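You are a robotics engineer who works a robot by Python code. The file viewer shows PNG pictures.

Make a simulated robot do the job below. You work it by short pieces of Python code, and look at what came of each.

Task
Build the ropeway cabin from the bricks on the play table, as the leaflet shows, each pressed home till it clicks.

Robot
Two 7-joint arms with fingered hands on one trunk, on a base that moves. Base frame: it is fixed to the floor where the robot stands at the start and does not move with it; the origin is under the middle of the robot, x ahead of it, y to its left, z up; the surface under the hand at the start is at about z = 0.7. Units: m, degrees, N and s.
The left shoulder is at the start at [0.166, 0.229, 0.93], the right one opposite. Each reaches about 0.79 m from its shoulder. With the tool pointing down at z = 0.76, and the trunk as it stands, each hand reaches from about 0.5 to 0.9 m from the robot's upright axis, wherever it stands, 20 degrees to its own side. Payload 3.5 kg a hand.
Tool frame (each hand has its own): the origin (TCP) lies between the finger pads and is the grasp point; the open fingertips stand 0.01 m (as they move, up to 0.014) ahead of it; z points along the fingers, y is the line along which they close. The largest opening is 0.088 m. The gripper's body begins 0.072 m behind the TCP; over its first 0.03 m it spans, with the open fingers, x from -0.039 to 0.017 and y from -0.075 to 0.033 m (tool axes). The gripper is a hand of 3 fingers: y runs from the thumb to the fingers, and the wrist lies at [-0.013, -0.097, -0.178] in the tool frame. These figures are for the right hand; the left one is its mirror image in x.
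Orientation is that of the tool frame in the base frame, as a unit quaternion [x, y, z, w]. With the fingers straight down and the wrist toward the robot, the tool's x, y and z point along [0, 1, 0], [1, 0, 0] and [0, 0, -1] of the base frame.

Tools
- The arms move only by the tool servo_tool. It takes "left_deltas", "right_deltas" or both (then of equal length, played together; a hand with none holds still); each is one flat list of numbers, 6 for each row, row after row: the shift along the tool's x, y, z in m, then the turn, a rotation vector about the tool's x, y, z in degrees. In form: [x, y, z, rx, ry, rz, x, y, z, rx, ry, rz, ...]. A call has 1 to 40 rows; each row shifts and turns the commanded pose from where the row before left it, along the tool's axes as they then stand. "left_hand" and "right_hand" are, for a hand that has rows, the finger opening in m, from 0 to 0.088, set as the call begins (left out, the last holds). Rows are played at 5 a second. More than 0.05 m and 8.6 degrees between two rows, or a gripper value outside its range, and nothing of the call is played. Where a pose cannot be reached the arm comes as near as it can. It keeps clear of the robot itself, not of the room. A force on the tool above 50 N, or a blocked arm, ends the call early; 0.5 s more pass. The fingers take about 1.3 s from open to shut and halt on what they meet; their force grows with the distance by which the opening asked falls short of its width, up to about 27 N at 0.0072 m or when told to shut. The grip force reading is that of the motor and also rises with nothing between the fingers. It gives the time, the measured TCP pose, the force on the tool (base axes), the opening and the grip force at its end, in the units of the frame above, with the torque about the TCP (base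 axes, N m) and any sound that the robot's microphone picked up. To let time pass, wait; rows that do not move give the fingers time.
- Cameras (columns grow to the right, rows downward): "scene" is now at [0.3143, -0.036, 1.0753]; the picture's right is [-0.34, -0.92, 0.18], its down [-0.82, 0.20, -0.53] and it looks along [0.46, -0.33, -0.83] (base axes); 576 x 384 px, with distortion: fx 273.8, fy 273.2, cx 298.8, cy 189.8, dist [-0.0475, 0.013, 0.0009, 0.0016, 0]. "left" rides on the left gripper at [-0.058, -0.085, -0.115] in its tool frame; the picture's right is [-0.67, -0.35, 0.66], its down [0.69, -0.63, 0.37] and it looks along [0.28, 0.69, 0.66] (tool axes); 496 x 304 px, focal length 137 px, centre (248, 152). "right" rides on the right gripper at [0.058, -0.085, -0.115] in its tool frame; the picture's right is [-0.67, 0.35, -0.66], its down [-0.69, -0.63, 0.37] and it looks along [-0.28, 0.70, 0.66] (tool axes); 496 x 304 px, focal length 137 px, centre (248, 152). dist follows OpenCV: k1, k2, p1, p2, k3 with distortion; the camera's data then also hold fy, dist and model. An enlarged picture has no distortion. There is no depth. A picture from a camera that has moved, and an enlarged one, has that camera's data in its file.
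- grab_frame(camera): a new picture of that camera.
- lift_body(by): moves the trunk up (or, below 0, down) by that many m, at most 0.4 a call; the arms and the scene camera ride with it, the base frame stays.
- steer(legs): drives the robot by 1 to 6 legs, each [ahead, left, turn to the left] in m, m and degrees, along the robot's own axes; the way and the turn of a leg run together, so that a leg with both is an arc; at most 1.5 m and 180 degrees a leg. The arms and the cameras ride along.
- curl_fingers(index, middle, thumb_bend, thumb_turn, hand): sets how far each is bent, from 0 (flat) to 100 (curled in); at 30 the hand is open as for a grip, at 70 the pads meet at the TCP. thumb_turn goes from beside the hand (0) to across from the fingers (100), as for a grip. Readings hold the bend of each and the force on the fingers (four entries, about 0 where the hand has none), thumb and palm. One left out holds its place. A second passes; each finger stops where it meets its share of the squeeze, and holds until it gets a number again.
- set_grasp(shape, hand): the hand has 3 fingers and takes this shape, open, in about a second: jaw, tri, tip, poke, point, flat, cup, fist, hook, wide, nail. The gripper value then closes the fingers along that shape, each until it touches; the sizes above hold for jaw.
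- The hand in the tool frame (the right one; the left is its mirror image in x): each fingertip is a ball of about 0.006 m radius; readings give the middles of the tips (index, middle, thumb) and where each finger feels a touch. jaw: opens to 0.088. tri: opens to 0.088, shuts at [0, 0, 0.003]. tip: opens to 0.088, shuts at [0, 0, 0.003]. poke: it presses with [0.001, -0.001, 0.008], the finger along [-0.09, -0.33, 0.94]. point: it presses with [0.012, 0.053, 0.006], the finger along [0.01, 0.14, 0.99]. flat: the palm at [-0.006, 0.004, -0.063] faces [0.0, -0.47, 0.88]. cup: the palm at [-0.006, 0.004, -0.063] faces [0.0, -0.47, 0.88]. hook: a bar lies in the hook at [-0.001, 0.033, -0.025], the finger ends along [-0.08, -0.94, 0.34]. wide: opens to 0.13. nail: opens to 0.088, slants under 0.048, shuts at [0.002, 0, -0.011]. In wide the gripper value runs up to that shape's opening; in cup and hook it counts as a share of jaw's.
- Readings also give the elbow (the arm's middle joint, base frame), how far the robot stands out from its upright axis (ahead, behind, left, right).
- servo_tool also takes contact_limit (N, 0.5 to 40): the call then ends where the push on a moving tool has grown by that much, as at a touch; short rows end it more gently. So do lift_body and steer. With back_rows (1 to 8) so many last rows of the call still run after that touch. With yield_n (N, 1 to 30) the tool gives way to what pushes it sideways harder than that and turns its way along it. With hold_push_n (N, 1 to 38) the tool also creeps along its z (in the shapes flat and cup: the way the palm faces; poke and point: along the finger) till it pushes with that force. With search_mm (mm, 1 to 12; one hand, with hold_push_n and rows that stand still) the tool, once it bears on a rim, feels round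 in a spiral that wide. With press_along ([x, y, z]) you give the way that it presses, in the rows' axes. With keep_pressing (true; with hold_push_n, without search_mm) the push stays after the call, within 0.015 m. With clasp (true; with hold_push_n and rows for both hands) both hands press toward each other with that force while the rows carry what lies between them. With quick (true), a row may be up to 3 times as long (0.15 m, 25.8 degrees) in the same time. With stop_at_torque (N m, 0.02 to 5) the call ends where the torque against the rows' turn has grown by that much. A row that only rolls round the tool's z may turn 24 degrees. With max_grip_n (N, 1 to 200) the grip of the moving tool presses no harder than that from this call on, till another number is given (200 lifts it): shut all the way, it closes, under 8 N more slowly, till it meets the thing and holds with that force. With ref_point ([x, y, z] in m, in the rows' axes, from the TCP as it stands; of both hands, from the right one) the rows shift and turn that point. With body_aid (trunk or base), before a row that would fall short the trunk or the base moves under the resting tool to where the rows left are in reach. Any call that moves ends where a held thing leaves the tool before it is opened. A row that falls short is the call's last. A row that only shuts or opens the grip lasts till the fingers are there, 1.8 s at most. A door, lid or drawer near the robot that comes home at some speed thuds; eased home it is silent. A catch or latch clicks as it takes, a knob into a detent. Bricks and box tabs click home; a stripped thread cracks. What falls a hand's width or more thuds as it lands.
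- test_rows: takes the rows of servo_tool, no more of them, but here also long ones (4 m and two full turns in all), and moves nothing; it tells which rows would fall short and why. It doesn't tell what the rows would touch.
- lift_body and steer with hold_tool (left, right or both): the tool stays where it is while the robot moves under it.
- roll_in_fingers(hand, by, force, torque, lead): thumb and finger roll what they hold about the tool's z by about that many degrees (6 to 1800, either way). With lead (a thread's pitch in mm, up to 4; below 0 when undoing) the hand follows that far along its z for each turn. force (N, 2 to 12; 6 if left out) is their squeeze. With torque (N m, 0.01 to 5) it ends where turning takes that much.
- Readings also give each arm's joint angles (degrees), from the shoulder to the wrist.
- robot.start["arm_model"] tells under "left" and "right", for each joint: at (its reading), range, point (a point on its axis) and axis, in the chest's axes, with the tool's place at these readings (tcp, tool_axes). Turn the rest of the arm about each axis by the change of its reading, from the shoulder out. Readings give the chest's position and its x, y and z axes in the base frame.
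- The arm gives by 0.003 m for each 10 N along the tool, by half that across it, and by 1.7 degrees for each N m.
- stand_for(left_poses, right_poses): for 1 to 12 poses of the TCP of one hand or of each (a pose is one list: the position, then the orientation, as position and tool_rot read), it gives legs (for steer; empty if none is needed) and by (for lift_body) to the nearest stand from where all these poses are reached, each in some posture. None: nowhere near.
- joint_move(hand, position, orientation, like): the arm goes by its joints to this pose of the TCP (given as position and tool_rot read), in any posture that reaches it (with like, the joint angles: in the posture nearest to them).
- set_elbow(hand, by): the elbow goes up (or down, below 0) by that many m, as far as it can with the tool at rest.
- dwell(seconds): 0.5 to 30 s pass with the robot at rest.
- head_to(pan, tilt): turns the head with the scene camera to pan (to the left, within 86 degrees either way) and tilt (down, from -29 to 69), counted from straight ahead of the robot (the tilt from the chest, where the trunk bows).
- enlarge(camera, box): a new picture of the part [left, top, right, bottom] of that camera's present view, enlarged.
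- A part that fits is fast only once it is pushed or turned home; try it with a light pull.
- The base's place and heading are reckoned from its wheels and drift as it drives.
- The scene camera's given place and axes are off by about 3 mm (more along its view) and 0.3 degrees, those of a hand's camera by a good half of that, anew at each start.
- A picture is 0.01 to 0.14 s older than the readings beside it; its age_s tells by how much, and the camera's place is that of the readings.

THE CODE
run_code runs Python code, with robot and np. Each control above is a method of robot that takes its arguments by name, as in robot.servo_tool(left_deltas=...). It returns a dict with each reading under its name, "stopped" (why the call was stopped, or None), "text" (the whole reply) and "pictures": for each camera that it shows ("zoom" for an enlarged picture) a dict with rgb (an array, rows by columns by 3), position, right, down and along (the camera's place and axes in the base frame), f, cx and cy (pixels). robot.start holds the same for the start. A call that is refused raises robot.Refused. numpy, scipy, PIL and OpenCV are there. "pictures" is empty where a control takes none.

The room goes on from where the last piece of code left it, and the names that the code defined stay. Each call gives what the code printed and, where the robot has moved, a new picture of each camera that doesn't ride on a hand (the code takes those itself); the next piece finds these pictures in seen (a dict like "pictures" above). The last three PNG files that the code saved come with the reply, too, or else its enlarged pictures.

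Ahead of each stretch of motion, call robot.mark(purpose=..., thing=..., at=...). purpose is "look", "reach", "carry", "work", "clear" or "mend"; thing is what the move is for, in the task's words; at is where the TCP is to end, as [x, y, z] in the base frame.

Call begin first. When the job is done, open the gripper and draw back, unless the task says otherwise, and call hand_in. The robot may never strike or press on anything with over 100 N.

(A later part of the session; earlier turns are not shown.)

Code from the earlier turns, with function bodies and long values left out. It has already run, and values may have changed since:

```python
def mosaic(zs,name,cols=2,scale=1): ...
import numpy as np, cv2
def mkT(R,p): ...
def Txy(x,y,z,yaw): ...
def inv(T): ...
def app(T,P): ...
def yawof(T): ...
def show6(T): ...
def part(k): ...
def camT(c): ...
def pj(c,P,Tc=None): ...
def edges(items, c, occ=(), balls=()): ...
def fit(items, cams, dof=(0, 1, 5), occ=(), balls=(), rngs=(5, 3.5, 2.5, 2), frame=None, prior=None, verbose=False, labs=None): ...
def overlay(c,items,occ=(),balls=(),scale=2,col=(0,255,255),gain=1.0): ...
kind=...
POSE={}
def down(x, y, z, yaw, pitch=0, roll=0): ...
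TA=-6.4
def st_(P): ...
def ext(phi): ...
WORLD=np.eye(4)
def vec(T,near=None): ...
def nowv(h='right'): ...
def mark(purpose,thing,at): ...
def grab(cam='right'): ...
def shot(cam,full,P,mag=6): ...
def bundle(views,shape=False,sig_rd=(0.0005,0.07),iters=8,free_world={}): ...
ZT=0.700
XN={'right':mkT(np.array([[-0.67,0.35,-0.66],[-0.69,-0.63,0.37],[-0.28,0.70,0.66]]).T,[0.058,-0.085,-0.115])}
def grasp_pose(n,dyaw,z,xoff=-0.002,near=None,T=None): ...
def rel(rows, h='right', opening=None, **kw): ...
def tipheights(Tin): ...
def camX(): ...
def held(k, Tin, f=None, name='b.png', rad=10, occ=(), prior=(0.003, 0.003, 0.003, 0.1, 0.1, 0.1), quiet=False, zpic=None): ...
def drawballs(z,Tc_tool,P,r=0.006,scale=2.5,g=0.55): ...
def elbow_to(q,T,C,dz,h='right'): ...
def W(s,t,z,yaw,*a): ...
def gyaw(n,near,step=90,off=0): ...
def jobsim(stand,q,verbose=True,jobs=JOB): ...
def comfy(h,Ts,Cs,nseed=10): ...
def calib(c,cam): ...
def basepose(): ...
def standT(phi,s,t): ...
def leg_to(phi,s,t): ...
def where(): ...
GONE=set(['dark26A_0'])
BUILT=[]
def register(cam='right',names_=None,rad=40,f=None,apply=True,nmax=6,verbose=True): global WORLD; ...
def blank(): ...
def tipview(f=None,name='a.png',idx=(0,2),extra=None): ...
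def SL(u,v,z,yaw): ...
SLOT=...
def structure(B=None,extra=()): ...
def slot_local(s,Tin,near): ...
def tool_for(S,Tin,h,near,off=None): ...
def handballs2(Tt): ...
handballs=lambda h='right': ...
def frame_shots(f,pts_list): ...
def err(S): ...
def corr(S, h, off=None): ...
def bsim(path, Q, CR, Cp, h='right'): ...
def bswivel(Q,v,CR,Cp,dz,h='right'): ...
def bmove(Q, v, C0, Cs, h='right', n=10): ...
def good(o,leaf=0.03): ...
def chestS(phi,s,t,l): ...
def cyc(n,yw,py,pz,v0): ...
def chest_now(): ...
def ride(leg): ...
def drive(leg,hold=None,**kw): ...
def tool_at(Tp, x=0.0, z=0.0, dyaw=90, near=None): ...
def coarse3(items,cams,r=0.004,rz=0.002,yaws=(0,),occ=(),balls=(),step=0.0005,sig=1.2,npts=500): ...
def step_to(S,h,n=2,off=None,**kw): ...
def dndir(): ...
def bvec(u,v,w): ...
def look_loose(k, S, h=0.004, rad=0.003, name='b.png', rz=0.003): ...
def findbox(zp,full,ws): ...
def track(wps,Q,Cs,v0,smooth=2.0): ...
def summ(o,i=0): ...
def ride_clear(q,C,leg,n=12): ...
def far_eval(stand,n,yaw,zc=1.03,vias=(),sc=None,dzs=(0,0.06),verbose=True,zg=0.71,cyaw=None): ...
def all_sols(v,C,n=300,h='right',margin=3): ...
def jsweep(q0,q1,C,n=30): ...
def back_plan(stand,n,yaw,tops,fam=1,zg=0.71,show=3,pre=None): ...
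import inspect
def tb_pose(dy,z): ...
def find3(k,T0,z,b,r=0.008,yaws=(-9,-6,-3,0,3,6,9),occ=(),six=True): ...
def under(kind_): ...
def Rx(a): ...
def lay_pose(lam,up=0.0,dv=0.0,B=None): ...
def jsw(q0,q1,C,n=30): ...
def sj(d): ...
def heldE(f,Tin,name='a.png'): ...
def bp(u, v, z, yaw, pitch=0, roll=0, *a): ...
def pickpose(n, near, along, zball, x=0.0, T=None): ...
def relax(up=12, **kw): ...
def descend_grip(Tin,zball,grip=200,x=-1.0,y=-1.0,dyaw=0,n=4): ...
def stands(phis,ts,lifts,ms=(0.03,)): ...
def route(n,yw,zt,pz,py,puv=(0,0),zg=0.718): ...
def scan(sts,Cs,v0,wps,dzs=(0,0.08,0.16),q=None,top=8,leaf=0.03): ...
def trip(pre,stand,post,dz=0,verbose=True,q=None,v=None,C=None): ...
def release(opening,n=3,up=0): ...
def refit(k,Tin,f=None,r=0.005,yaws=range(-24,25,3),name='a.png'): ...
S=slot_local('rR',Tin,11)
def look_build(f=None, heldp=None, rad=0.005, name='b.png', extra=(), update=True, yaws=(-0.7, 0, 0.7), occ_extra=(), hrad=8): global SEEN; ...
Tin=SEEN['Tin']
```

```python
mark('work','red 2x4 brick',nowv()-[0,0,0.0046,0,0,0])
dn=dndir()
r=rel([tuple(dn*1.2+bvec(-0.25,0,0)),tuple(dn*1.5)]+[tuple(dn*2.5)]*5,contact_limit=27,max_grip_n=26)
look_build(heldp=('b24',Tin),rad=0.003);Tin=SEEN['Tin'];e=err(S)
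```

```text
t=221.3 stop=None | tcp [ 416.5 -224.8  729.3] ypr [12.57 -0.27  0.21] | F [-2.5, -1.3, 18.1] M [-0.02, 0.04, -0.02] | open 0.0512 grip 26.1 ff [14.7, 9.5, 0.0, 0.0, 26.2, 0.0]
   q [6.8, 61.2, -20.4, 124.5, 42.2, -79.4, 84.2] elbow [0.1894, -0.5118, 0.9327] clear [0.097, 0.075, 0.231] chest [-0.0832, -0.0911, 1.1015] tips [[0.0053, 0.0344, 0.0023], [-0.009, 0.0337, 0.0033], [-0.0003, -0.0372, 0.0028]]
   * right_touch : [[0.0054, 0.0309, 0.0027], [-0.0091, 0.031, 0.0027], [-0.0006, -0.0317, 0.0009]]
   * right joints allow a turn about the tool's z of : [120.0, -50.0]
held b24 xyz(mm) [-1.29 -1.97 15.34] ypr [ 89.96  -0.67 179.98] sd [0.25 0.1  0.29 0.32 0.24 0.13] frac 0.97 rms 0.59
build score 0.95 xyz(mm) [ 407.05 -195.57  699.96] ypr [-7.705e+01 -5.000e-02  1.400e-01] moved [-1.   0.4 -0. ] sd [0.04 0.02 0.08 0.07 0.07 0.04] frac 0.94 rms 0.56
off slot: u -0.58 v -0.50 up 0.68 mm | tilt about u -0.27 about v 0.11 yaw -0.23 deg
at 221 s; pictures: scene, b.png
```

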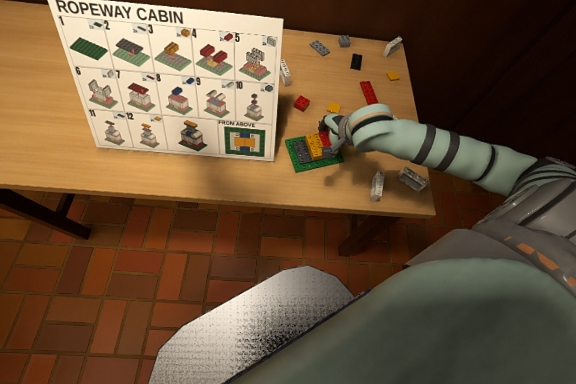

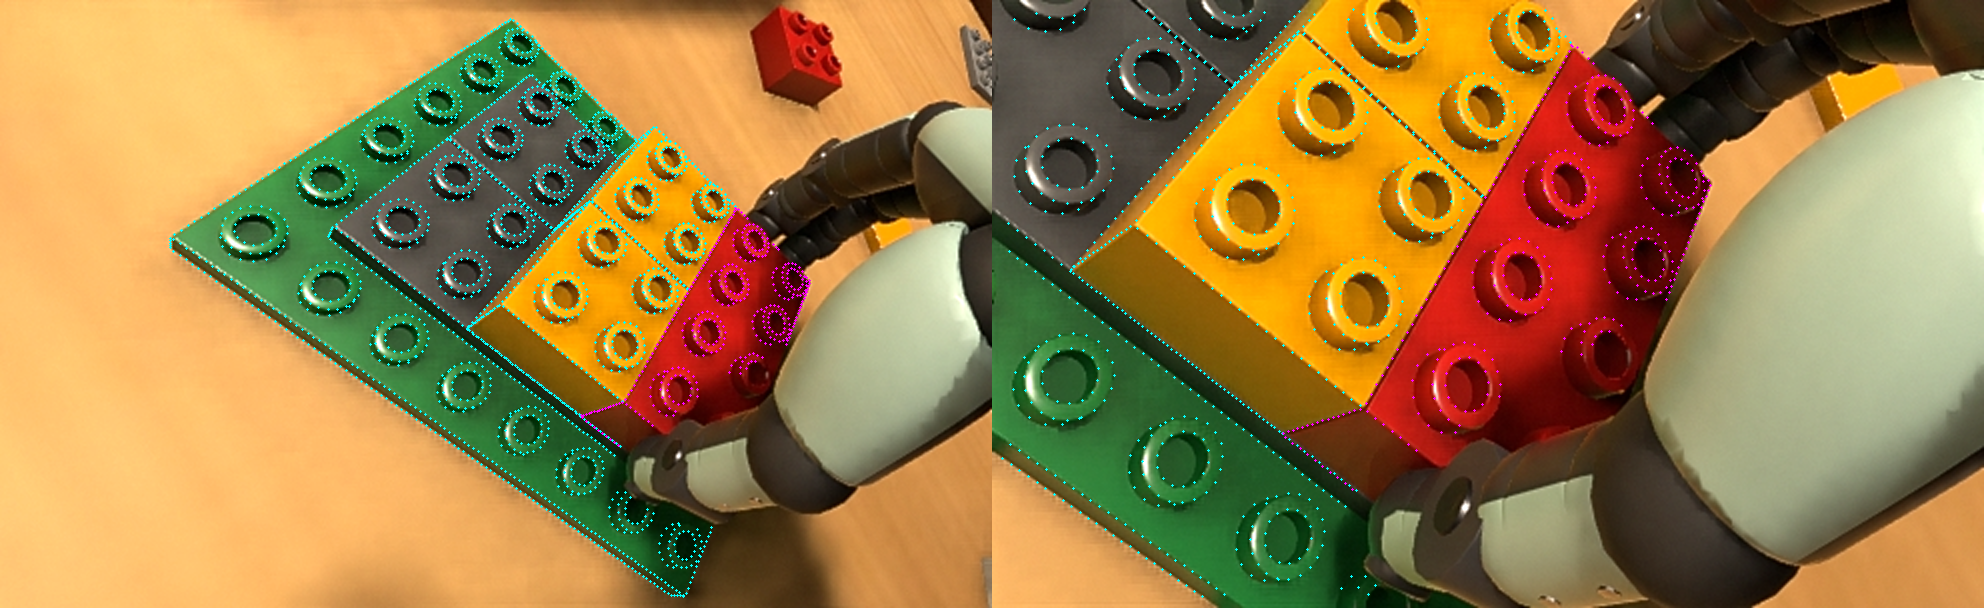

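```python
r=rel([tuple(dn*2.5)]*2,contact_limit=14)
look_build(heldp=('b24',Tin),rad=0.003);Tin=SEEN['Tin'];e=err(S)
```

```text
t=222.0 stop=None | tcp [ 415.7 -225.4  726.9] ypr [12.65 -0.59  0.18] | F [-1.6, -0.2, 27.0] M [-0.03, -0.02, -0.03] | open 0.0510 grip 25.9 ff [15.2, 10.1, 0.1, 0.0, 27.5, 0.1]
   q [6.8, 60.8, -20.6, 124.2, 41.5, -78.8, 84.0] elbow [0.189, -0.5134, 0.9374] clear [0.098, 0.073, 0.23] chest [-0.0849, -0.0917, 1.1013] tips [[0.0053, 0.0344, 0.0023], [-0.009, 0.0337, 0.0033], [-0.0025, -0.037, 0.002]]
   * right_touch : [[0.0055, 0.0312, 0.0028], [-0.0087, 0.0315, 0.0033], [-0.0014, -0.0319, 0.0017]]
   * right joints allow a turn about the tool's z of : [120.0, -50.0]
   * heard : click
held b24 xyz(mm) [-1.4  -2.22 13.96] ypr [  90.08   -1.17 -179.46] sd [0.28 0.12 0.32 0.32 0.26 0.14] frac 0.96 rms 0.67
build score 1.03 xyz(mm) [ 407.38 -195.1   700.64] ypr [-7.714e+01 -1.000e-02  1.300e-01] moved [0.3 0.5 0.6] sd [0.04 0.02 0.07 0.07 0.07 0.04] frac 0.93 rms 0.56
off slot: u -0.71 v -0.68 up 0.58 mm | tilt about u -0.49 about v 0.66 yaw -0.37 deg
at 222 s; pictures: scene, b.png
```

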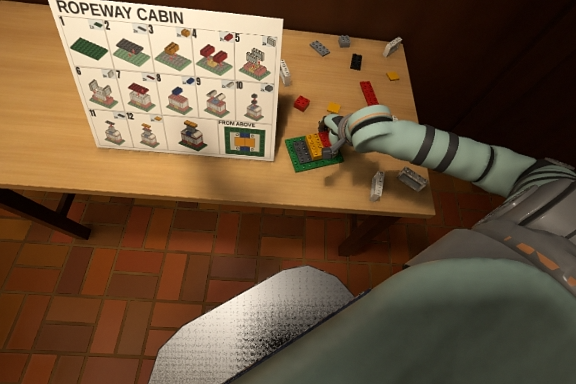

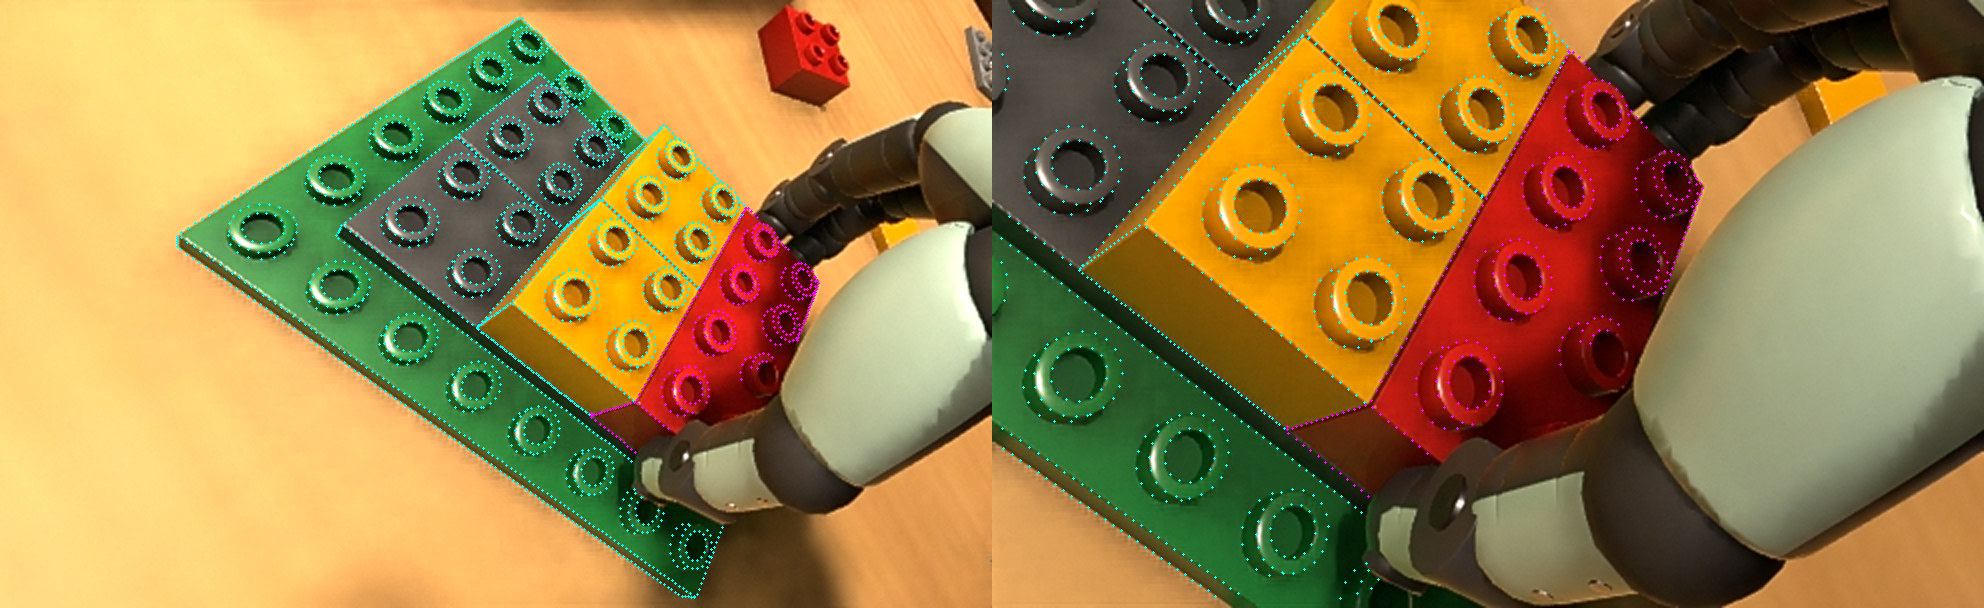

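```python
import inspect
if 'rR' not in BUILT: BUILT.append('rR')
print(BUILT)
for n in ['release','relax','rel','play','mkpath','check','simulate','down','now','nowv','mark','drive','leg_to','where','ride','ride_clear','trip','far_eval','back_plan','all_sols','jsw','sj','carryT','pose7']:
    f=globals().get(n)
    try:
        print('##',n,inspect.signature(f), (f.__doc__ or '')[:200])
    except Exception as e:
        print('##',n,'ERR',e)
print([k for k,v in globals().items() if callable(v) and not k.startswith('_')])
```

```text
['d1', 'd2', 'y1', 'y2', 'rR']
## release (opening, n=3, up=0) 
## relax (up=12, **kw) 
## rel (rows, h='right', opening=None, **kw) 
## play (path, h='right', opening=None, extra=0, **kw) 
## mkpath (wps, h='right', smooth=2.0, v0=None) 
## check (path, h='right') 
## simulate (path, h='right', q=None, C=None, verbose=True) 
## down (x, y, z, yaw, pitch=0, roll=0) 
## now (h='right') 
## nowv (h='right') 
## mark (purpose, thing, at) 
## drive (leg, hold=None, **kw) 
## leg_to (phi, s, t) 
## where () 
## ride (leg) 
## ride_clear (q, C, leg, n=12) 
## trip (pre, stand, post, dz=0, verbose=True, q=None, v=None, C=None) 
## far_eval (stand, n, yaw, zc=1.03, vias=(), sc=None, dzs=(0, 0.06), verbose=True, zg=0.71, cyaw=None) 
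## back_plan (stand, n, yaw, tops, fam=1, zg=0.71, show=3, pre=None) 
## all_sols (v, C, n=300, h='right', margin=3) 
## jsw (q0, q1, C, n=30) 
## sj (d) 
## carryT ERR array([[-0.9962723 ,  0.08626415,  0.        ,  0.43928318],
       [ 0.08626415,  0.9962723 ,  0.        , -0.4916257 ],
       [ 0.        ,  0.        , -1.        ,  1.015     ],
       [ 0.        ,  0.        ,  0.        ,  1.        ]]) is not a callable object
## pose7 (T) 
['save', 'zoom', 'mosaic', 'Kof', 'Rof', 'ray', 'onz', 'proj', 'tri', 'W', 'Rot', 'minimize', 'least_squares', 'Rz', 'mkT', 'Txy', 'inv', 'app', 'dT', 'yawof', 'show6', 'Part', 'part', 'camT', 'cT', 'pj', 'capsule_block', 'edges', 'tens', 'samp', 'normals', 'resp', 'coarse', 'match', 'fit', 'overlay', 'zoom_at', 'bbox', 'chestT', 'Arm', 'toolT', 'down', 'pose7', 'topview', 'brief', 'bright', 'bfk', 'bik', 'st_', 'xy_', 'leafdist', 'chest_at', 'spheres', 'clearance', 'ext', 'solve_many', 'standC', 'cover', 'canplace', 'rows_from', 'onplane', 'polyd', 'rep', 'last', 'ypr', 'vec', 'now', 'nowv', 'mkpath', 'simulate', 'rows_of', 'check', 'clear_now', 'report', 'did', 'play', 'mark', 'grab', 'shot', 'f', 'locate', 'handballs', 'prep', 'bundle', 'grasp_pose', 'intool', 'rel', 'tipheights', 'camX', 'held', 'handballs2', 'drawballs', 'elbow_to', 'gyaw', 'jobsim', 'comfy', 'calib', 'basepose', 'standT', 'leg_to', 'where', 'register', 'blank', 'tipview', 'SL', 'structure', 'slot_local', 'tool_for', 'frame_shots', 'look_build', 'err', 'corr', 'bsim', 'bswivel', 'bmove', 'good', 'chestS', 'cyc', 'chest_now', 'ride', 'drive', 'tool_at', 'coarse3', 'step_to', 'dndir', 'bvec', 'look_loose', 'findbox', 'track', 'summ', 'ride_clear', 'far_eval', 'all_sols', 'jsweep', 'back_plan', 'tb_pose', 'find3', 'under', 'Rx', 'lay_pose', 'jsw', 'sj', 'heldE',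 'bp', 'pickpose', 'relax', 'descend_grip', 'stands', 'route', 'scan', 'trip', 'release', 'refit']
at 222 s; pictures: none, as the robot has not moved
```

```python
import dis, io
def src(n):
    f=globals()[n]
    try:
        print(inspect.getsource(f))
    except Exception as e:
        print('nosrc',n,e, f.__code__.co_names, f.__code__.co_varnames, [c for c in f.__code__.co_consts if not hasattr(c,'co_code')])
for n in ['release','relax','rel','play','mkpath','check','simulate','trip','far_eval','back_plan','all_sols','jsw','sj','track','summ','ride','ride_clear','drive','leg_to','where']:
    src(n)
```

```text
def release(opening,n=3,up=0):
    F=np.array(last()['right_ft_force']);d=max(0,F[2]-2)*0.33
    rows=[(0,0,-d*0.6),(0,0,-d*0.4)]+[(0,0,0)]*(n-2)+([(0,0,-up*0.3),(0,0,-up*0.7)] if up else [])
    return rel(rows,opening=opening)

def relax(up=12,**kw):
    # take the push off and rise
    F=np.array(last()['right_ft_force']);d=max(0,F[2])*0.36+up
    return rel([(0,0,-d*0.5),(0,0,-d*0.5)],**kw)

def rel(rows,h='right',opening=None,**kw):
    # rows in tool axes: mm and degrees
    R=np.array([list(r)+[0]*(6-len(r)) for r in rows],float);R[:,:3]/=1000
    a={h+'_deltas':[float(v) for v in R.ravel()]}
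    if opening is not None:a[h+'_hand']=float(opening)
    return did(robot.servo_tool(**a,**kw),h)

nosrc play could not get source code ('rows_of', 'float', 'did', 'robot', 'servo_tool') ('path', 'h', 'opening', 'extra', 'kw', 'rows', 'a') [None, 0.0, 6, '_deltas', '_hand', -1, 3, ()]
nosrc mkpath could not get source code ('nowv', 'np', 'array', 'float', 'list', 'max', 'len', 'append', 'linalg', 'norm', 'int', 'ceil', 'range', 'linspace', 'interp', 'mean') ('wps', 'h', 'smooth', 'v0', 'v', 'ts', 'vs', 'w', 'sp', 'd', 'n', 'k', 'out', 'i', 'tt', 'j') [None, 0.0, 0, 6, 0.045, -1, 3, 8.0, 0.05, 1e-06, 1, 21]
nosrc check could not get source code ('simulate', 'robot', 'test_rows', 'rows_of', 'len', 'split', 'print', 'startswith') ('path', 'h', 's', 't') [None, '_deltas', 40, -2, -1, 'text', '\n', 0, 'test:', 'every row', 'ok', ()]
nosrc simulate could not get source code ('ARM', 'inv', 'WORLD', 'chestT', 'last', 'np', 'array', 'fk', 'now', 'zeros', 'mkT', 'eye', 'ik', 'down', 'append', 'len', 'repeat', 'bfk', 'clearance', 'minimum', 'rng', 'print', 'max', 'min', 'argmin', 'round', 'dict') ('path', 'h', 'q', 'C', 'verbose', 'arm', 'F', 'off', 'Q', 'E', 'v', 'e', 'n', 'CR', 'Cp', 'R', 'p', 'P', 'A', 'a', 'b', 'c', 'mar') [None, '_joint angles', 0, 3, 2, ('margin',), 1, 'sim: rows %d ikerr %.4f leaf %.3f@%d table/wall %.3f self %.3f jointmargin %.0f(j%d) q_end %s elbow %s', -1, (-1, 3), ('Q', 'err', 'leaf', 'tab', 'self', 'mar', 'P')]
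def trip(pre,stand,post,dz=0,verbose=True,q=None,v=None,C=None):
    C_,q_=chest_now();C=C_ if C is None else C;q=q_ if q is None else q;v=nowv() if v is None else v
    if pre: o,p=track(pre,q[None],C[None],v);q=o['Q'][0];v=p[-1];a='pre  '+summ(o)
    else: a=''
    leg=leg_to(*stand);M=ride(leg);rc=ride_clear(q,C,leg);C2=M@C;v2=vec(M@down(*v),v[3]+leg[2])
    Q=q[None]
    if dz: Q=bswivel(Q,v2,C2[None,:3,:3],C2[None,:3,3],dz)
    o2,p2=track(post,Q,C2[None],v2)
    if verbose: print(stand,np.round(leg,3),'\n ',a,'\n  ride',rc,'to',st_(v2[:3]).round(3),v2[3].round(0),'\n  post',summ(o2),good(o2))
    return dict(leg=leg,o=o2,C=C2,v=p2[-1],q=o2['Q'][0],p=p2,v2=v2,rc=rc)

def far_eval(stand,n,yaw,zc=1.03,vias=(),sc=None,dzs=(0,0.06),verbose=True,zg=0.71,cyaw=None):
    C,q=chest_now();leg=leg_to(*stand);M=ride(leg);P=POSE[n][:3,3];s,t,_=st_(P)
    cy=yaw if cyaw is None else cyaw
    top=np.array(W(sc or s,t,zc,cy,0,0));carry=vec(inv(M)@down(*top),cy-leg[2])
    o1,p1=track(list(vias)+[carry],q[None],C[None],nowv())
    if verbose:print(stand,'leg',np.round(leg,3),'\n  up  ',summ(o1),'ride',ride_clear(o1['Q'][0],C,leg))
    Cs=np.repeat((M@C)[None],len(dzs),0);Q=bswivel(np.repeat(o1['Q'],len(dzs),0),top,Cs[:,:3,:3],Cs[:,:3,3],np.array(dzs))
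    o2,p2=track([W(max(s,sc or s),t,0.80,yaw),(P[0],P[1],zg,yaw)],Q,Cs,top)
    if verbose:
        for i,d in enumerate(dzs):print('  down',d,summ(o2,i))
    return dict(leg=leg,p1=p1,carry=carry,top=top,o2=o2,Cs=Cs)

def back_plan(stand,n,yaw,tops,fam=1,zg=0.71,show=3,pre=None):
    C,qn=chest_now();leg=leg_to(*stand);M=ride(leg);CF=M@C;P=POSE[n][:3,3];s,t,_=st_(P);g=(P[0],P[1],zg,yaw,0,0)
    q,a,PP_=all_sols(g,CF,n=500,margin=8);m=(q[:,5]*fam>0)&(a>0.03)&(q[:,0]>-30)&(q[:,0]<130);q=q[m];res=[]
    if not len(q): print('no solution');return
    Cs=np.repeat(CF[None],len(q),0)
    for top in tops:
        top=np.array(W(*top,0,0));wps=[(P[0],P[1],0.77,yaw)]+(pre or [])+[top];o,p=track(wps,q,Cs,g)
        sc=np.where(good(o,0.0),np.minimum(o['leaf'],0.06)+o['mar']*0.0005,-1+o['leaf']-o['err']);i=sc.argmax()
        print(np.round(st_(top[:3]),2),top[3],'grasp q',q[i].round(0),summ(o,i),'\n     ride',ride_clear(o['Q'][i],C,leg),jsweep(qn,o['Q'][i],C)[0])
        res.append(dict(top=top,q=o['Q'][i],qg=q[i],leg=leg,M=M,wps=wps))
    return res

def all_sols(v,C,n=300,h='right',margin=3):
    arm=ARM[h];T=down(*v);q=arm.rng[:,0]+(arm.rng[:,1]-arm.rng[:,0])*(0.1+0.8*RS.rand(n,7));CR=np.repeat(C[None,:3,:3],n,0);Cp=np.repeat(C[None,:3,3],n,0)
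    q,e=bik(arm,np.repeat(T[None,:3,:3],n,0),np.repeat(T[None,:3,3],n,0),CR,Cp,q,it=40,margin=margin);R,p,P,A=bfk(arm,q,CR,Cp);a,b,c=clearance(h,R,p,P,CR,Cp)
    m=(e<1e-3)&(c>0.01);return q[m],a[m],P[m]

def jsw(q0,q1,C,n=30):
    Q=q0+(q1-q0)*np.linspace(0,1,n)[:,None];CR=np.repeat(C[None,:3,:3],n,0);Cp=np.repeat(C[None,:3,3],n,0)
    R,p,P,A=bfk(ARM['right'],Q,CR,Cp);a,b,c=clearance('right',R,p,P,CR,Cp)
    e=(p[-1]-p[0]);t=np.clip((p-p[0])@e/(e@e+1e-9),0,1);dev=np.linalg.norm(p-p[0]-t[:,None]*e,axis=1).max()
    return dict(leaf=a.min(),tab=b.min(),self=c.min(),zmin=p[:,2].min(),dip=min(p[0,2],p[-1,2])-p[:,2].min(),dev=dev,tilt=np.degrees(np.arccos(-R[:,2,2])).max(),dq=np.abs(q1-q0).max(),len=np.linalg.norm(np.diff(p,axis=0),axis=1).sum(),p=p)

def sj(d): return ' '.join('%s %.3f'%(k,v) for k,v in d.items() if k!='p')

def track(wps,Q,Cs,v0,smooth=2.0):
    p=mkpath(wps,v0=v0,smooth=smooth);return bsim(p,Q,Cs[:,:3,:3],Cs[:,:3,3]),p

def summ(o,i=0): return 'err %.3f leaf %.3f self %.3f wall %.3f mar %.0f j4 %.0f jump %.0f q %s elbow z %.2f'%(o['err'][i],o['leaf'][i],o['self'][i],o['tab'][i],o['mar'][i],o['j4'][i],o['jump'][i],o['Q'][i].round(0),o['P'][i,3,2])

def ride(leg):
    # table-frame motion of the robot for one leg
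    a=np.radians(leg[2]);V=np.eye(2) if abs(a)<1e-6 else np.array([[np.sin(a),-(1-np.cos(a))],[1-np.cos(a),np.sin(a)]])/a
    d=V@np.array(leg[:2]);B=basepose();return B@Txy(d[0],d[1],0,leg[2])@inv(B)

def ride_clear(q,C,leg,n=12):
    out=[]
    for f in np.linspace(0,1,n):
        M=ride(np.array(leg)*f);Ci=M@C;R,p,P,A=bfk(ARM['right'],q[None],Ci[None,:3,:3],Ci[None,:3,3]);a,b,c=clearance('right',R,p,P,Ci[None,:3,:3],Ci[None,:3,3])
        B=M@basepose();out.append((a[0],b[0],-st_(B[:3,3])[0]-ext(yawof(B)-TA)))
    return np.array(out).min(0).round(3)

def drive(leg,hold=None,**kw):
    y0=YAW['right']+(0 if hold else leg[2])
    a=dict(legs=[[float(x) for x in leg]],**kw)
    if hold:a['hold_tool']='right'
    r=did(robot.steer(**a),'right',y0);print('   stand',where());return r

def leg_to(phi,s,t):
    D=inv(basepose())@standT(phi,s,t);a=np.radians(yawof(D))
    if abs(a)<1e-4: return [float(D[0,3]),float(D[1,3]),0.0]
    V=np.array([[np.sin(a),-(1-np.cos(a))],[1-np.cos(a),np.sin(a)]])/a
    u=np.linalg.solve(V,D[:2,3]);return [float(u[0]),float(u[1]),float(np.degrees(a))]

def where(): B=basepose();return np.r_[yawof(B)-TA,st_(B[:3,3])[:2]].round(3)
at 222 s; pictures: none, as the robot has not moved
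```

```python
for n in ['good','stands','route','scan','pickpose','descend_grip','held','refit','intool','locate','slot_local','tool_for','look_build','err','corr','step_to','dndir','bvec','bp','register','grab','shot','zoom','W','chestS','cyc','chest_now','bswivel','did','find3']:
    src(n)
print(SLOT)
print({k:(np.round(v[:3,3]*1000,1),round(yawof(v),1)) for k,v in POSE.items()})
print(kind)
```

```text
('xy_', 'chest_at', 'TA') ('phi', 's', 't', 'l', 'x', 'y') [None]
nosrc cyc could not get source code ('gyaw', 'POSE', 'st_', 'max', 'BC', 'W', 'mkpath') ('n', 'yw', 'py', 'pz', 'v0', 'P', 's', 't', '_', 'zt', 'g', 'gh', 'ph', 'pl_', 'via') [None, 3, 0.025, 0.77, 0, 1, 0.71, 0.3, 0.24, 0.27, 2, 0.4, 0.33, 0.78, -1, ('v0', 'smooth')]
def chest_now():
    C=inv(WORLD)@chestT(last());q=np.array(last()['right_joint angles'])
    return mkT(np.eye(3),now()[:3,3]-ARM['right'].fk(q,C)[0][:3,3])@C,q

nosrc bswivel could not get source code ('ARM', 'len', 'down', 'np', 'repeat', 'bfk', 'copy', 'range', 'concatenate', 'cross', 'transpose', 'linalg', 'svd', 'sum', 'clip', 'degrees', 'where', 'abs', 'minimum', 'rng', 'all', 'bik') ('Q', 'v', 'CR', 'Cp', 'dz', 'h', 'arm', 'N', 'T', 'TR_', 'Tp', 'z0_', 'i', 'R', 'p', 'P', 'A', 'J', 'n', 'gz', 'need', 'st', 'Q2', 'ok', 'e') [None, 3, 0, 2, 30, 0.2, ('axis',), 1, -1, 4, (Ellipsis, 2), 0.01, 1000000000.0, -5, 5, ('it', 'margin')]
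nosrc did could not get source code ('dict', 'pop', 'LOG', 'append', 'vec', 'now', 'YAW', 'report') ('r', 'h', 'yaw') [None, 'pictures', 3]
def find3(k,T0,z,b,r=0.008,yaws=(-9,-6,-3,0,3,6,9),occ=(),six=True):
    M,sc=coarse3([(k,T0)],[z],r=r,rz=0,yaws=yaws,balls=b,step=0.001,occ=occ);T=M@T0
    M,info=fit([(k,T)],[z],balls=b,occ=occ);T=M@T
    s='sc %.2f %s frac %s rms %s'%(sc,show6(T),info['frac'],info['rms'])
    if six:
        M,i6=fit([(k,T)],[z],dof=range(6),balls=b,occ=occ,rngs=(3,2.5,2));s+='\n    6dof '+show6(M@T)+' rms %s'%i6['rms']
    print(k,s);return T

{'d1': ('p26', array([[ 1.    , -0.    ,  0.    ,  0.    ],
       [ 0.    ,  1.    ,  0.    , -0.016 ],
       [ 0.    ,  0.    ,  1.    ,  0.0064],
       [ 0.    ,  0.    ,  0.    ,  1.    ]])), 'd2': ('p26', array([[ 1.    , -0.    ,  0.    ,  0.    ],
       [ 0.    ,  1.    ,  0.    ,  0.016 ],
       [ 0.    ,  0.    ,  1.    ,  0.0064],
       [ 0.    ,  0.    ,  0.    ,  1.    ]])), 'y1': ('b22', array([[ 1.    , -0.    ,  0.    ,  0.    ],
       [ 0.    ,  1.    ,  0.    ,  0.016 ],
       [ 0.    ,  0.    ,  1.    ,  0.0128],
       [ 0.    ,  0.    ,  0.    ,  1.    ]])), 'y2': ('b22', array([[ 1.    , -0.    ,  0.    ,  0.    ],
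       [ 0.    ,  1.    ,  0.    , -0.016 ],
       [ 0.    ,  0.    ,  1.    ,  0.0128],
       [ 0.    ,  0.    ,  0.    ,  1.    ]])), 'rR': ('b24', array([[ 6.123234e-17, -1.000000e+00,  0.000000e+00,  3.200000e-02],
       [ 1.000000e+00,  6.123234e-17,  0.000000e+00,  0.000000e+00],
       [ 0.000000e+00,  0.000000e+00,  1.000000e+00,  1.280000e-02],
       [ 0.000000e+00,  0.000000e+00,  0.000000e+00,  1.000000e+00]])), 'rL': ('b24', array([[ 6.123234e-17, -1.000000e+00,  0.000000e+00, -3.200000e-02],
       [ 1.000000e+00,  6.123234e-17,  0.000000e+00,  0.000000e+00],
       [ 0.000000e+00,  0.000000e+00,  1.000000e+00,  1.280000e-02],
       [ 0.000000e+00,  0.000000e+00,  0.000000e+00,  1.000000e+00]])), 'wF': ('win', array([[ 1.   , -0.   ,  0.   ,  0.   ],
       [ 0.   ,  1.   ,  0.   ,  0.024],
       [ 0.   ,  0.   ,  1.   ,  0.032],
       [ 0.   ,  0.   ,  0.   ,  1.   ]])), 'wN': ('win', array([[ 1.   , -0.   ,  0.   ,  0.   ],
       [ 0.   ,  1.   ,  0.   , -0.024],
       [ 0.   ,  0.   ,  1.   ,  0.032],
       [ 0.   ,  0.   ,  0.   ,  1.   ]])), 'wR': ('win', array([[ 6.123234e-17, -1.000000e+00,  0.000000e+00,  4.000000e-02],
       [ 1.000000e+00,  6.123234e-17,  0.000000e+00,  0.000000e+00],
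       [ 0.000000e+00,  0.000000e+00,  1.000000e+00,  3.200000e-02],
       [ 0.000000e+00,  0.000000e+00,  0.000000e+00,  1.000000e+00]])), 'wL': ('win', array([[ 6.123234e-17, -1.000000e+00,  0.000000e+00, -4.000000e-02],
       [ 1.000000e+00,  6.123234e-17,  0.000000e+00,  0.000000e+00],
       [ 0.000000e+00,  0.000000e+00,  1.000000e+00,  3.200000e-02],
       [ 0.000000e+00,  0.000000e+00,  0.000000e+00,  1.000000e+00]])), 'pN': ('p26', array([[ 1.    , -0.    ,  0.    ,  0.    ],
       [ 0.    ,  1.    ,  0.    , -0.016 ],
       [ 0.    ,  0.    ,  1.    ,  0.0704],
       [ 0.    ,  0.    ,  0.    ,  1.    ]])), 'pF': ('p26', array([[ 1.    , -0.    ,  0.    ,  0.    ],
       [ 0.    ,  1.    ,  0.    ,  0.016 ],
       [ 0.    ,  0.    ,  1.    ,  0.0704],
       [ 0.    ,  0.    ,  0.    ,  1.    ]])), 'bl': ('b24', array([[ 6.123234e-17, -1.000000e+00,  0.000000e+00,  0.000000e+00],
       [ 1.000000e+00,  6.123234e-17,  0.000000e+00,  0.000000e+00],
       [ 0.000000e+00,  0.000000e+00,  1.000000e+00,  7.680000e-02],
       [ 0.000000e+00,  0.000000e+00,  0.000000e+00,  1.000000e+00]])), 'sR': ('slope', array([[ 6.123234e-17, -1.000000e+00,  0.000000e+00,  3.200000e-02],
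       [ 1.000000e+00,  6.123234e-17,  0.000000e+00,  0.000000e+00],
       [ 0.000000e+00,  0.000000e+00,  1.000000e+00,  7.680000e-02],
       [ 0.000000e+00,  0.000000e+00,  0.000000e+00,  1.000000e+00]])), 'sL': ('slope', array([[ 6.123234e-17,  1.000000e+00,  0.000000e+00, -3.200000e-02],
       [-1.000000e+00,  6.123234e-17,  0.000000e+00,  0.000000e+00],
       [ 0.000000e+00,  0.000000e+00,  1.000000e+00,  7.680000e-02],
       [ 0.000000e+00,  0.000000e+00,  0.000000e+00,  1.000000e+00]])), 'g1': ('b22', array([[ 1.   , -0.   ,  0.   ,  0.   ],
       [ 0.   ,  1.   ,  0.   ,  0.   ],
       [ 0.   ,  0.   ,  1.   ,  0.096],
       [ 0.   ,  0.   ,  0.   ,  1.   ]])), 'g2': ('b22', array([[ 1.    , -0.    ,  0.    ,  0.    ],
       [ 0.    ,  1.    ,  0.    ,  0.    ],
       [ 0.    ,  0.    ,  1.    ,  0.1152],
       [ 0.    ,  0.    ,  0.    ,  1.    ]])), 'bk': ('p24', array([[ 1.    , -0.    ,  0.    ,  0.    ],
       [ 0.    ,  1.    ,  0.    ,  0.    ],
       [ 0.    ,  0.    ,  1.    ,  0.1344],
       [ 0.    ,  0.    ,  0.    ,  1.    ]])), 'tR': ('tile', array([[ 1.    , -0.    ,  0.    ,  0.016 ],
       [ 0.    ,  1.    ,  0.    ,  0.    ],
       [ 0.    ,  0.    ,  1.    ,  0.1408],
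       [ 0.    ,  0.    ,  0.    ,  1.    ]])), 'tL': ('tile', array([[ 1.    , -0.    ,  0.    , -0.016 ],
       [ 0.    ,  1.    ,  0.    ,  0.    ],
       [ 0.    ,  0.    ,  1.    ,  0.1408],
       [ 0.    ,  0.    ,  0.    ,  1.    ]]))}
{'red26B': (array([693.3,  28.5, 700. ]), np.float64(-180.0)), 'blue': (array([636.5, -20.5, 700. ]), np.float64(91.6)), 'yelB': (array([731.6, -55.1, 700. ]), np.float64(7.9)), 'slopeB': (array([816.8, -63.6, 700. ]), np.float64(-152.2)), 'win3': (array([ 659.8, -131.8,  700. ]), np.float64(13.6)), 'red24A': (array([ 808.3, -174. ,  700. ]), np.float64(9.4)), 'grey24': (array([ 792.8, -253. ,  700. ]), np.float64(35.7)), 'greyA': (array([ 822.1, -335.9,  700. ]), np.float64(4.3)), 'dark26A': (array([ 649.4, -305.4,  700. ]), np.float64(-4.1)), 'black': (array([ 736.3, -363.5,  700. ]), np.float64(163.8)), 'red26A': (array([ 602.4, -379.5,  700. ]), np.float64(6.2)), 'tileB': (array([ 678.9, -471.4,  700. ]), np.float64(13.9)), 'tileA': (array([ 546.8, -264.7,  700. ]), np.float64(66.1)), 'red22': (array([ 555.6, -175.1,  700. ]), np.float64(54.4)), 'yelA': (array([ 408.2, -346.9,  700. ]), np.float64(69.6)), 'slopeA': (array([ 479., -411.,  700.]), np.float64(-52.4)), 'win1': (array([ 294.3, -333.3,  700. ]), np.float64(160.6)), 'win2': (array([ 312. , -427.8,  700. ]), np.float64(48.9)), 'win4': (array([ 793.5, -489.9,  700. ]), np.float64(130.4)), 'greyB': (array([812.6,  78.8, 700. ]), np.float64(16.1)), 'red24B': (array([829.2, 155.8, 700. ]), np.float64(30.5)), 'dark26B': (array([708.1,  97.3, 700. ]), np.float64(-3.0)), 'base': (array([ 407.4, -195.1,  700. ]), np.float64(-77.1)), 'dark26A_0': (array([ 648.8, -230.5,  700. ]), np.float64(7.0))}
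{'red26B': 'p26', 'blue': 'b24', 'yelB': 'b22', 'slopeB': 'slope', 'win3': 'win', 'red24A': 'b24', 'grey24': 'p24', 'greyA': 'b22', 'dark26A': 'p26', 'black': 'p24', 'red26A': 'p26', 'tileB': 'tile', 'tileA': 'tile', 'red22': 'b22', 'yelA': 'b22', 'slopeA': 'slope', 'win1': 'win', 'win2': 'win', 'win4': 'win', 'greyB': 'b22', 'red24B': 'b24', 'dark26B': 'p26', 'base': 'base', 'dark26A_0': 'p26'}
at 222 s; pictures: none, as the robot has not moved
```

```python
f=robot.grab_frame(camera='scene')['pictures']['scene']
from PIL import Image
Image.fromarray(f['rgb']).resize((1152,768),Image.BICUBIC).save('sc.png')
f2=robot.grab_frame(camera='right')['pictures']['right']
Image.fromarray(f2['rgb']).resize((992,608),Image.BICUBIC).save('rc.png')
print(where(), nowv())
for k in POSE:
    if k not in GONE: print(k, st_(POSE[k][:3,3]).round(3), round(yawof(POSE[k]),1))
print(TA)
```

```text
[32.121 -0.374  0.331] [ 0.41567785 -0.22543322  0.7269     12.64533695 -0.59052798  0.17813926]
red26B [0.406 0.554 0.7  ] -180.0
blue [0.355 0.499 0.7  ] 91.6
slopeB [0.539 0.476 0.7  ] -152.2
win3 [0.391 0.391 0.7  ] 13.6
grey24 [0.536 0.286 0.7  ] 35.7
greyA [0.575 0.206 0.7  ] 4.3
black [0.492 0.169 0.7  ] 163.8
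red26A [0.361 0.139 0.7  ] 6.2
tileB [0.447 0.056 0.7  ] 13.9
tileA [0.293 0.246 0.7  ] 66.1
red22 [0.292 0.337 0.7  ] 54.4
slopeA [0.242 0.094 0.7  ] -52.4
win1 [0.05 0.15 0.7 ] 160.6
win2 [0.078 0.058 0.7  ] 48.9
win4 [0.563 0.05  0.7  ] 130.4
greyB [0.519 0.618 0.7  ] 16.1
red24B [0.527 0.696 0.7  ] 30.5
base [0.147 0.3   0.7  ] -77.1
-6.4
at 222 s; pictures: sc.png, rc.png
```

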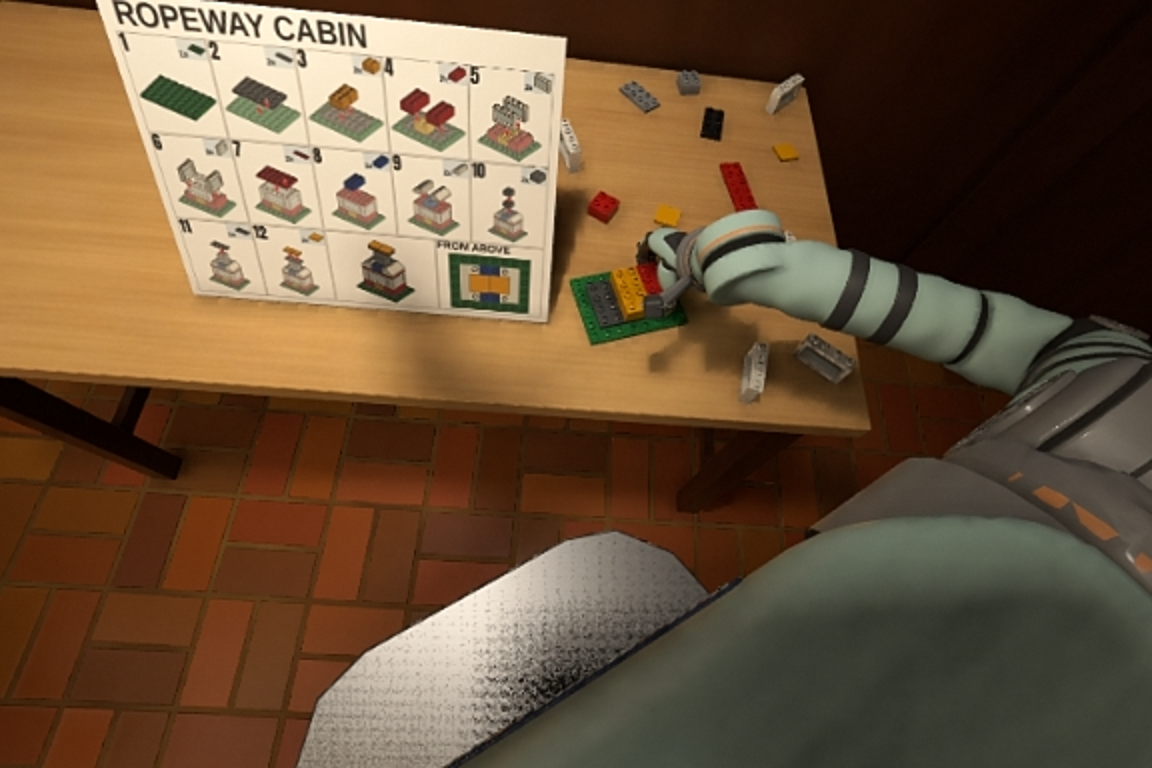

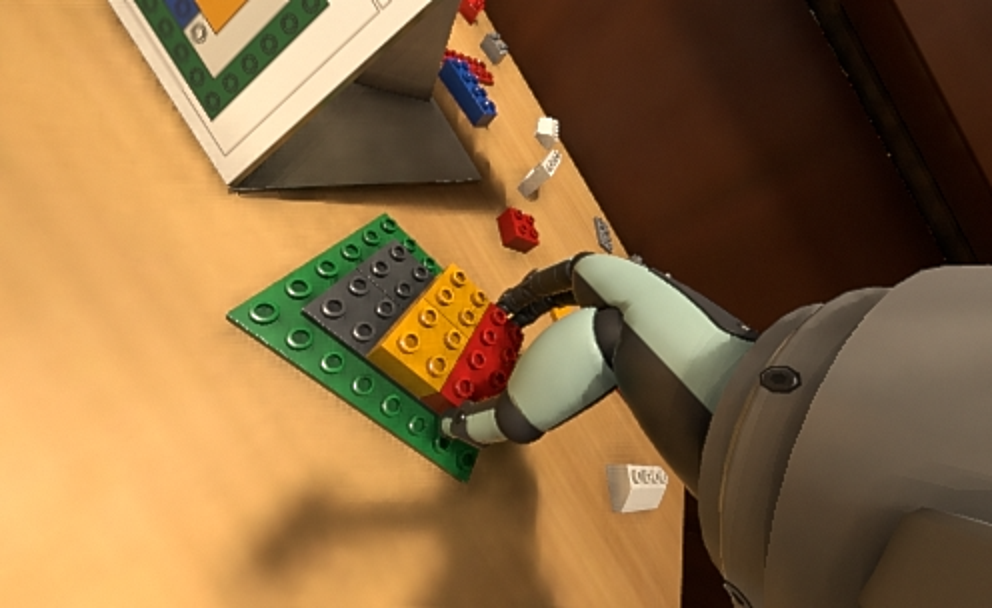

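```python
import time
Cn,qn=chest_now()
def Cstand(stand,dl=0.0):
    M=ride(leg_to(*stand));C=M@Cn
    if dl:
        C=C.copy();C[:3,3]+=chestS(*stand,0.15+dl)[:3,3]-chestS(*stand,0.15)[:3,3]
    return C
print(chestS(32,-.374,.331,0.15).round(3),Cn.round(3),chestS(32,-.374,.331,0.3).round(3))
g=pickpose('red24B',30,True,0.010);print(g)
t0=time.time()
for ph in (45,60,75,90):
    for t in (0.35,0.45,0.55,0.65):
        st=(ph,-(ext(ph)+0.03),t);C=Cstand(st)
        q,a,P=all_sols(g,C,n=80,margin=8)
        s=''
        for fam in (-1,1):
            m=(q[:,5]*fam>0)
            if m.any():
                i=np.where(m)[0][a[m].argmax()];s+=' | fam%d %.3f %s'%(fam,a[i],q[i].round(0))
        print(np.round(st,3),s)
print(time.time()-t0)
```

```text
[[ 0.882 -0.432  0.188 -0.075]
 [ 0.423  0.902  0.09  -0.091]
 [-0.208  0.     0.978  1.093]
 [ 0.     0.     0.     1.   ]] [[ 8.850e-01 -4.300e-01  1.780e-01 -8.000e-02]
 [ 4.210e-01  9.030e-01  8.500e-02 -9.100e-02]
 [-1.970e-01 -1.000e-03  9.800e-01  1.098e+00]
 [ 0.000e+00  0.000e+00  0.000e+00  1.000e+00]] [[ 0.902 -0.432  0.    -0.13 ]
 [ 0.432  0.902  0.    -0.118]
 [ 0.     0.     1.     1.25 ]
 [ 0.     0.     0.     1.   ]]
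[ 0.82926255  0.15704725  0.713      30.54486576  0.          0.        ]
[45.    -0.261  0.35 ] 
[45.    -0.261  0.45 ] 
[45.    -0.261  0.55 ]  | fam-1 0.031 [  85.   52. -131.   44.  156.  -13.   -7.] | fam1 0.032 [  86.   51. -135.   44.  -21.   13.  160.]
[45.    -0.261  0.65 ]  | fam-1 0.058 [  88.   64. -139.   58. -144.   -9.  -71.] | fam1 0.058 [  88.   64. -139.   58.   31.    9.  105.]
[60.    -0.254  0.35 ] 
[60.    -0.254  0.45 ]  | fam-1 0.051 [  86.   61. -139.   50.  155.   -8.    3.] | fam1 0.049 [  83.   63. -131.   50.  -53.   10. -164.]
[60.    -0.254  0.55 ]  | fam-1 0.077 [  83.   77. -134.   65. -111.   -1. -108.] | fam1 0.076 [  83.   77. -133.   65.  -23.    0.  164.]
[60.    -0.254  0.65 ]  | fam-1 0.082 [  75.   89. -128.   71. -102.   -8. -122.] | fam1 0.086 [  79.   87. -137.   71.   80.   11.   50.]
[75.    -0.235  0.35 ]  | fam-1 0.059 [  81.   70. -139.   52.  138.   -7.   26.] | fam1 0.059 [  81.   69. -139.   51.  -45.    7. -158.]
[75.    -0.235  0.45 ]  | fam-1 0.086 [  80.   85. -137.   69.  -12.   -5.  164.] | fam1 0.087 [  81.   84. -139.   69.  156.    5.   -8.]
[75.    -0.235  0.55 ]  | fam-1 0.099 [  74.   96. -137.   78.  -58.  -13. -153.] | fam1 0.099 [  76.   95. -139.   77.  115.   13.   22.]
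[75.    -0.235  0.65 ]  | fam-1 0.103 [  64.  101. -139.   79.  -74.  -26. -131.] | fam1 0.103 [  64.  101. -139.   79.   92.   26.   36.]
[90.    -0.215  0.35 ]  | fam-1 0.085 [  73.   90. -139.   67.  -37.   -5. -160.] | fam1 0.085 [  73.   90. -139.   66.  137.    5.   22.]
[90.    -0.215  0.45 ]  | fam-1 0.100 [  54.  102. -123.   78.  -48.  -14. -153.] | fam1 0.101 [  60.  101. -131.   78.  122.   16.   23.]
[90.    -0.215  0.55 ]  | fam-1 0.105 [ -42.  102.  -31.   81.  -60.  -20. -146.] | fam1 0.104 [162. 117. 122.  74. 100.  23.  33.]
[90.    -0.215  0.65 ]  | fam-1 0.102 [ -42.  100.  -48.   80.  -67.  -39. -126.] | fam1 0.105 [-55.  97. -30.  79.  91.  33.  34.]
0.6374468803405762
at 222 s; pictures: none, as the robot has not moved
```

```python
def far_scan(n,g,phis,ts,tops,vias,dzs=(0,0.08,0.16),show=8,q=None,v=None,C=None,ms=(0.03,)):
    C_,q_=chest_now();C=C_ if C is None else C;q=q_ if q is None else q;v=nowv() if v is None else v;res=[]
    for ph in phis:
      for t in ts:
       for m in ms:
        st=(ph,round(-(ext(ph)+m),3),t);leg=leg_to(*st);M=ride(leg)
        for tp in tops:
            top=np.array(W(*tp,0,0));carry=vec(inv(M)@down(*top),tp[3]-leg[2])
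            o1,p1=track(list(vias)+[carry],q[None],C[None],v)
            if not good(o1,0.03)[0]: continue
            rc=ride_clear(o1['Q'][0],C,leg)
            if rc[0]<0.03 or rc[2]<0.02: continue
            Cs=np.repeat((M@C)[None],len(dzs),0);Q=bswivel(np.repeat(o1['Q'],len(dzs),0),top,Cs[:,:3,:3],Cs[:,:3,3],np.array(dzs))
            o2,p2=track([(g[0],g[1],min(0.86,top[2]),g[3]),(g[0],g[1],0.76,g[3]),tuple(g)],Q,Cs,top);ok=good(o2,0.02)
            for i in np.where(ok)[0]:
                sc=min(o1['leaf'][0],o2['leaf'][i],rc[0],0.06)+0.0005*min(o2['mar'][i],o1['mar'][0],25)-0.1*dzs[i]-0.0002*max(o1['jump'][0],o2['jump'][i])
                res.append((sc,st,tp,dzs[i],summ(o1),rc,summ(o2,i),leg,carry))
    res.sort(key=lambda x:-x[0]);print(len(res),'ok')
    for r in res[:show]: print(round(r[0],3),r[1],r[2],r[3],'\n   up',r[4],r[5],'\n   dn',r[6])
    return res
t0=time.time()
v=nowv();res=far_scan('red24B',g,(60,75,90),(0.4,0.5,0.6),[(0.5,0.66,1.02,30),(0.5,0.66,1.02,60),(0.45,0.6,1.02,45),(0.45,0.6,1.02,80)],[(v[0],v[1],0.78,v[3])])
print(time.time()-t0)
```

```text
3 ok
0.06 (60, np.float64(-0.254), 0.5) (0.5, 0.66, 1.02, 60) 0.08 
   up err 0.000 leaf 0.096 self 0.233 wall 0.085 mar 43 j4 16 jump 12 q [ 36.  92.  -6.  72. 121. -84.  10.] elbow z 1.12 [0.086 0.097 0.03 ] 
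   dn err 0.000 leaf 0.058 self 0.242 wall 0.059 mar 28 j4 45 jump 15 q [  76.   74. -115.   59.   96.  -12.   44.] elbow z 1.08
0.053 (60, np.float64(-0.254), 0.5) (0.5, 0.66, 1.02, 30) 0.16 
   up err 0.000 leaf 0.096 self 0.233 wall 0.085 mar 54 j4 15 jump 9 q [ 32.  92.  -3.  84. 101. -87.  52.] elbow z 1.12 [0.087 0.09  0.03 ] 
   dn err 0.000 leaf 0.062 self 0.240 wall 0.059 mar 23 j4 45 jump 10 q [  79.   72. -122.   59.  101.   -9.   42.] elbow z 1.09
0.052 (60, np.float64(-0.254), 0.5) (0.5, 0.66, 1.02, 30) 0.08 
   up err 0.000 leaf 0.096 self 0.233 wall 0.085 mar 54 j4 15 jump 9 q [ 32.  92.  -3.  84. 101. -87.  52.] elbow z 1.12 [0.087 0.09  0.03 ] 
   dn err 0.000 leaf 0.049 self 0.245 wall 0.059 mar 41 j4 46 jump 8 q [  69.   75. -103.   60.   91.  -16.   45.] elbow z 1.07
2.984776020050049
at 222 s; pictures: none, as the robot has not moved
```

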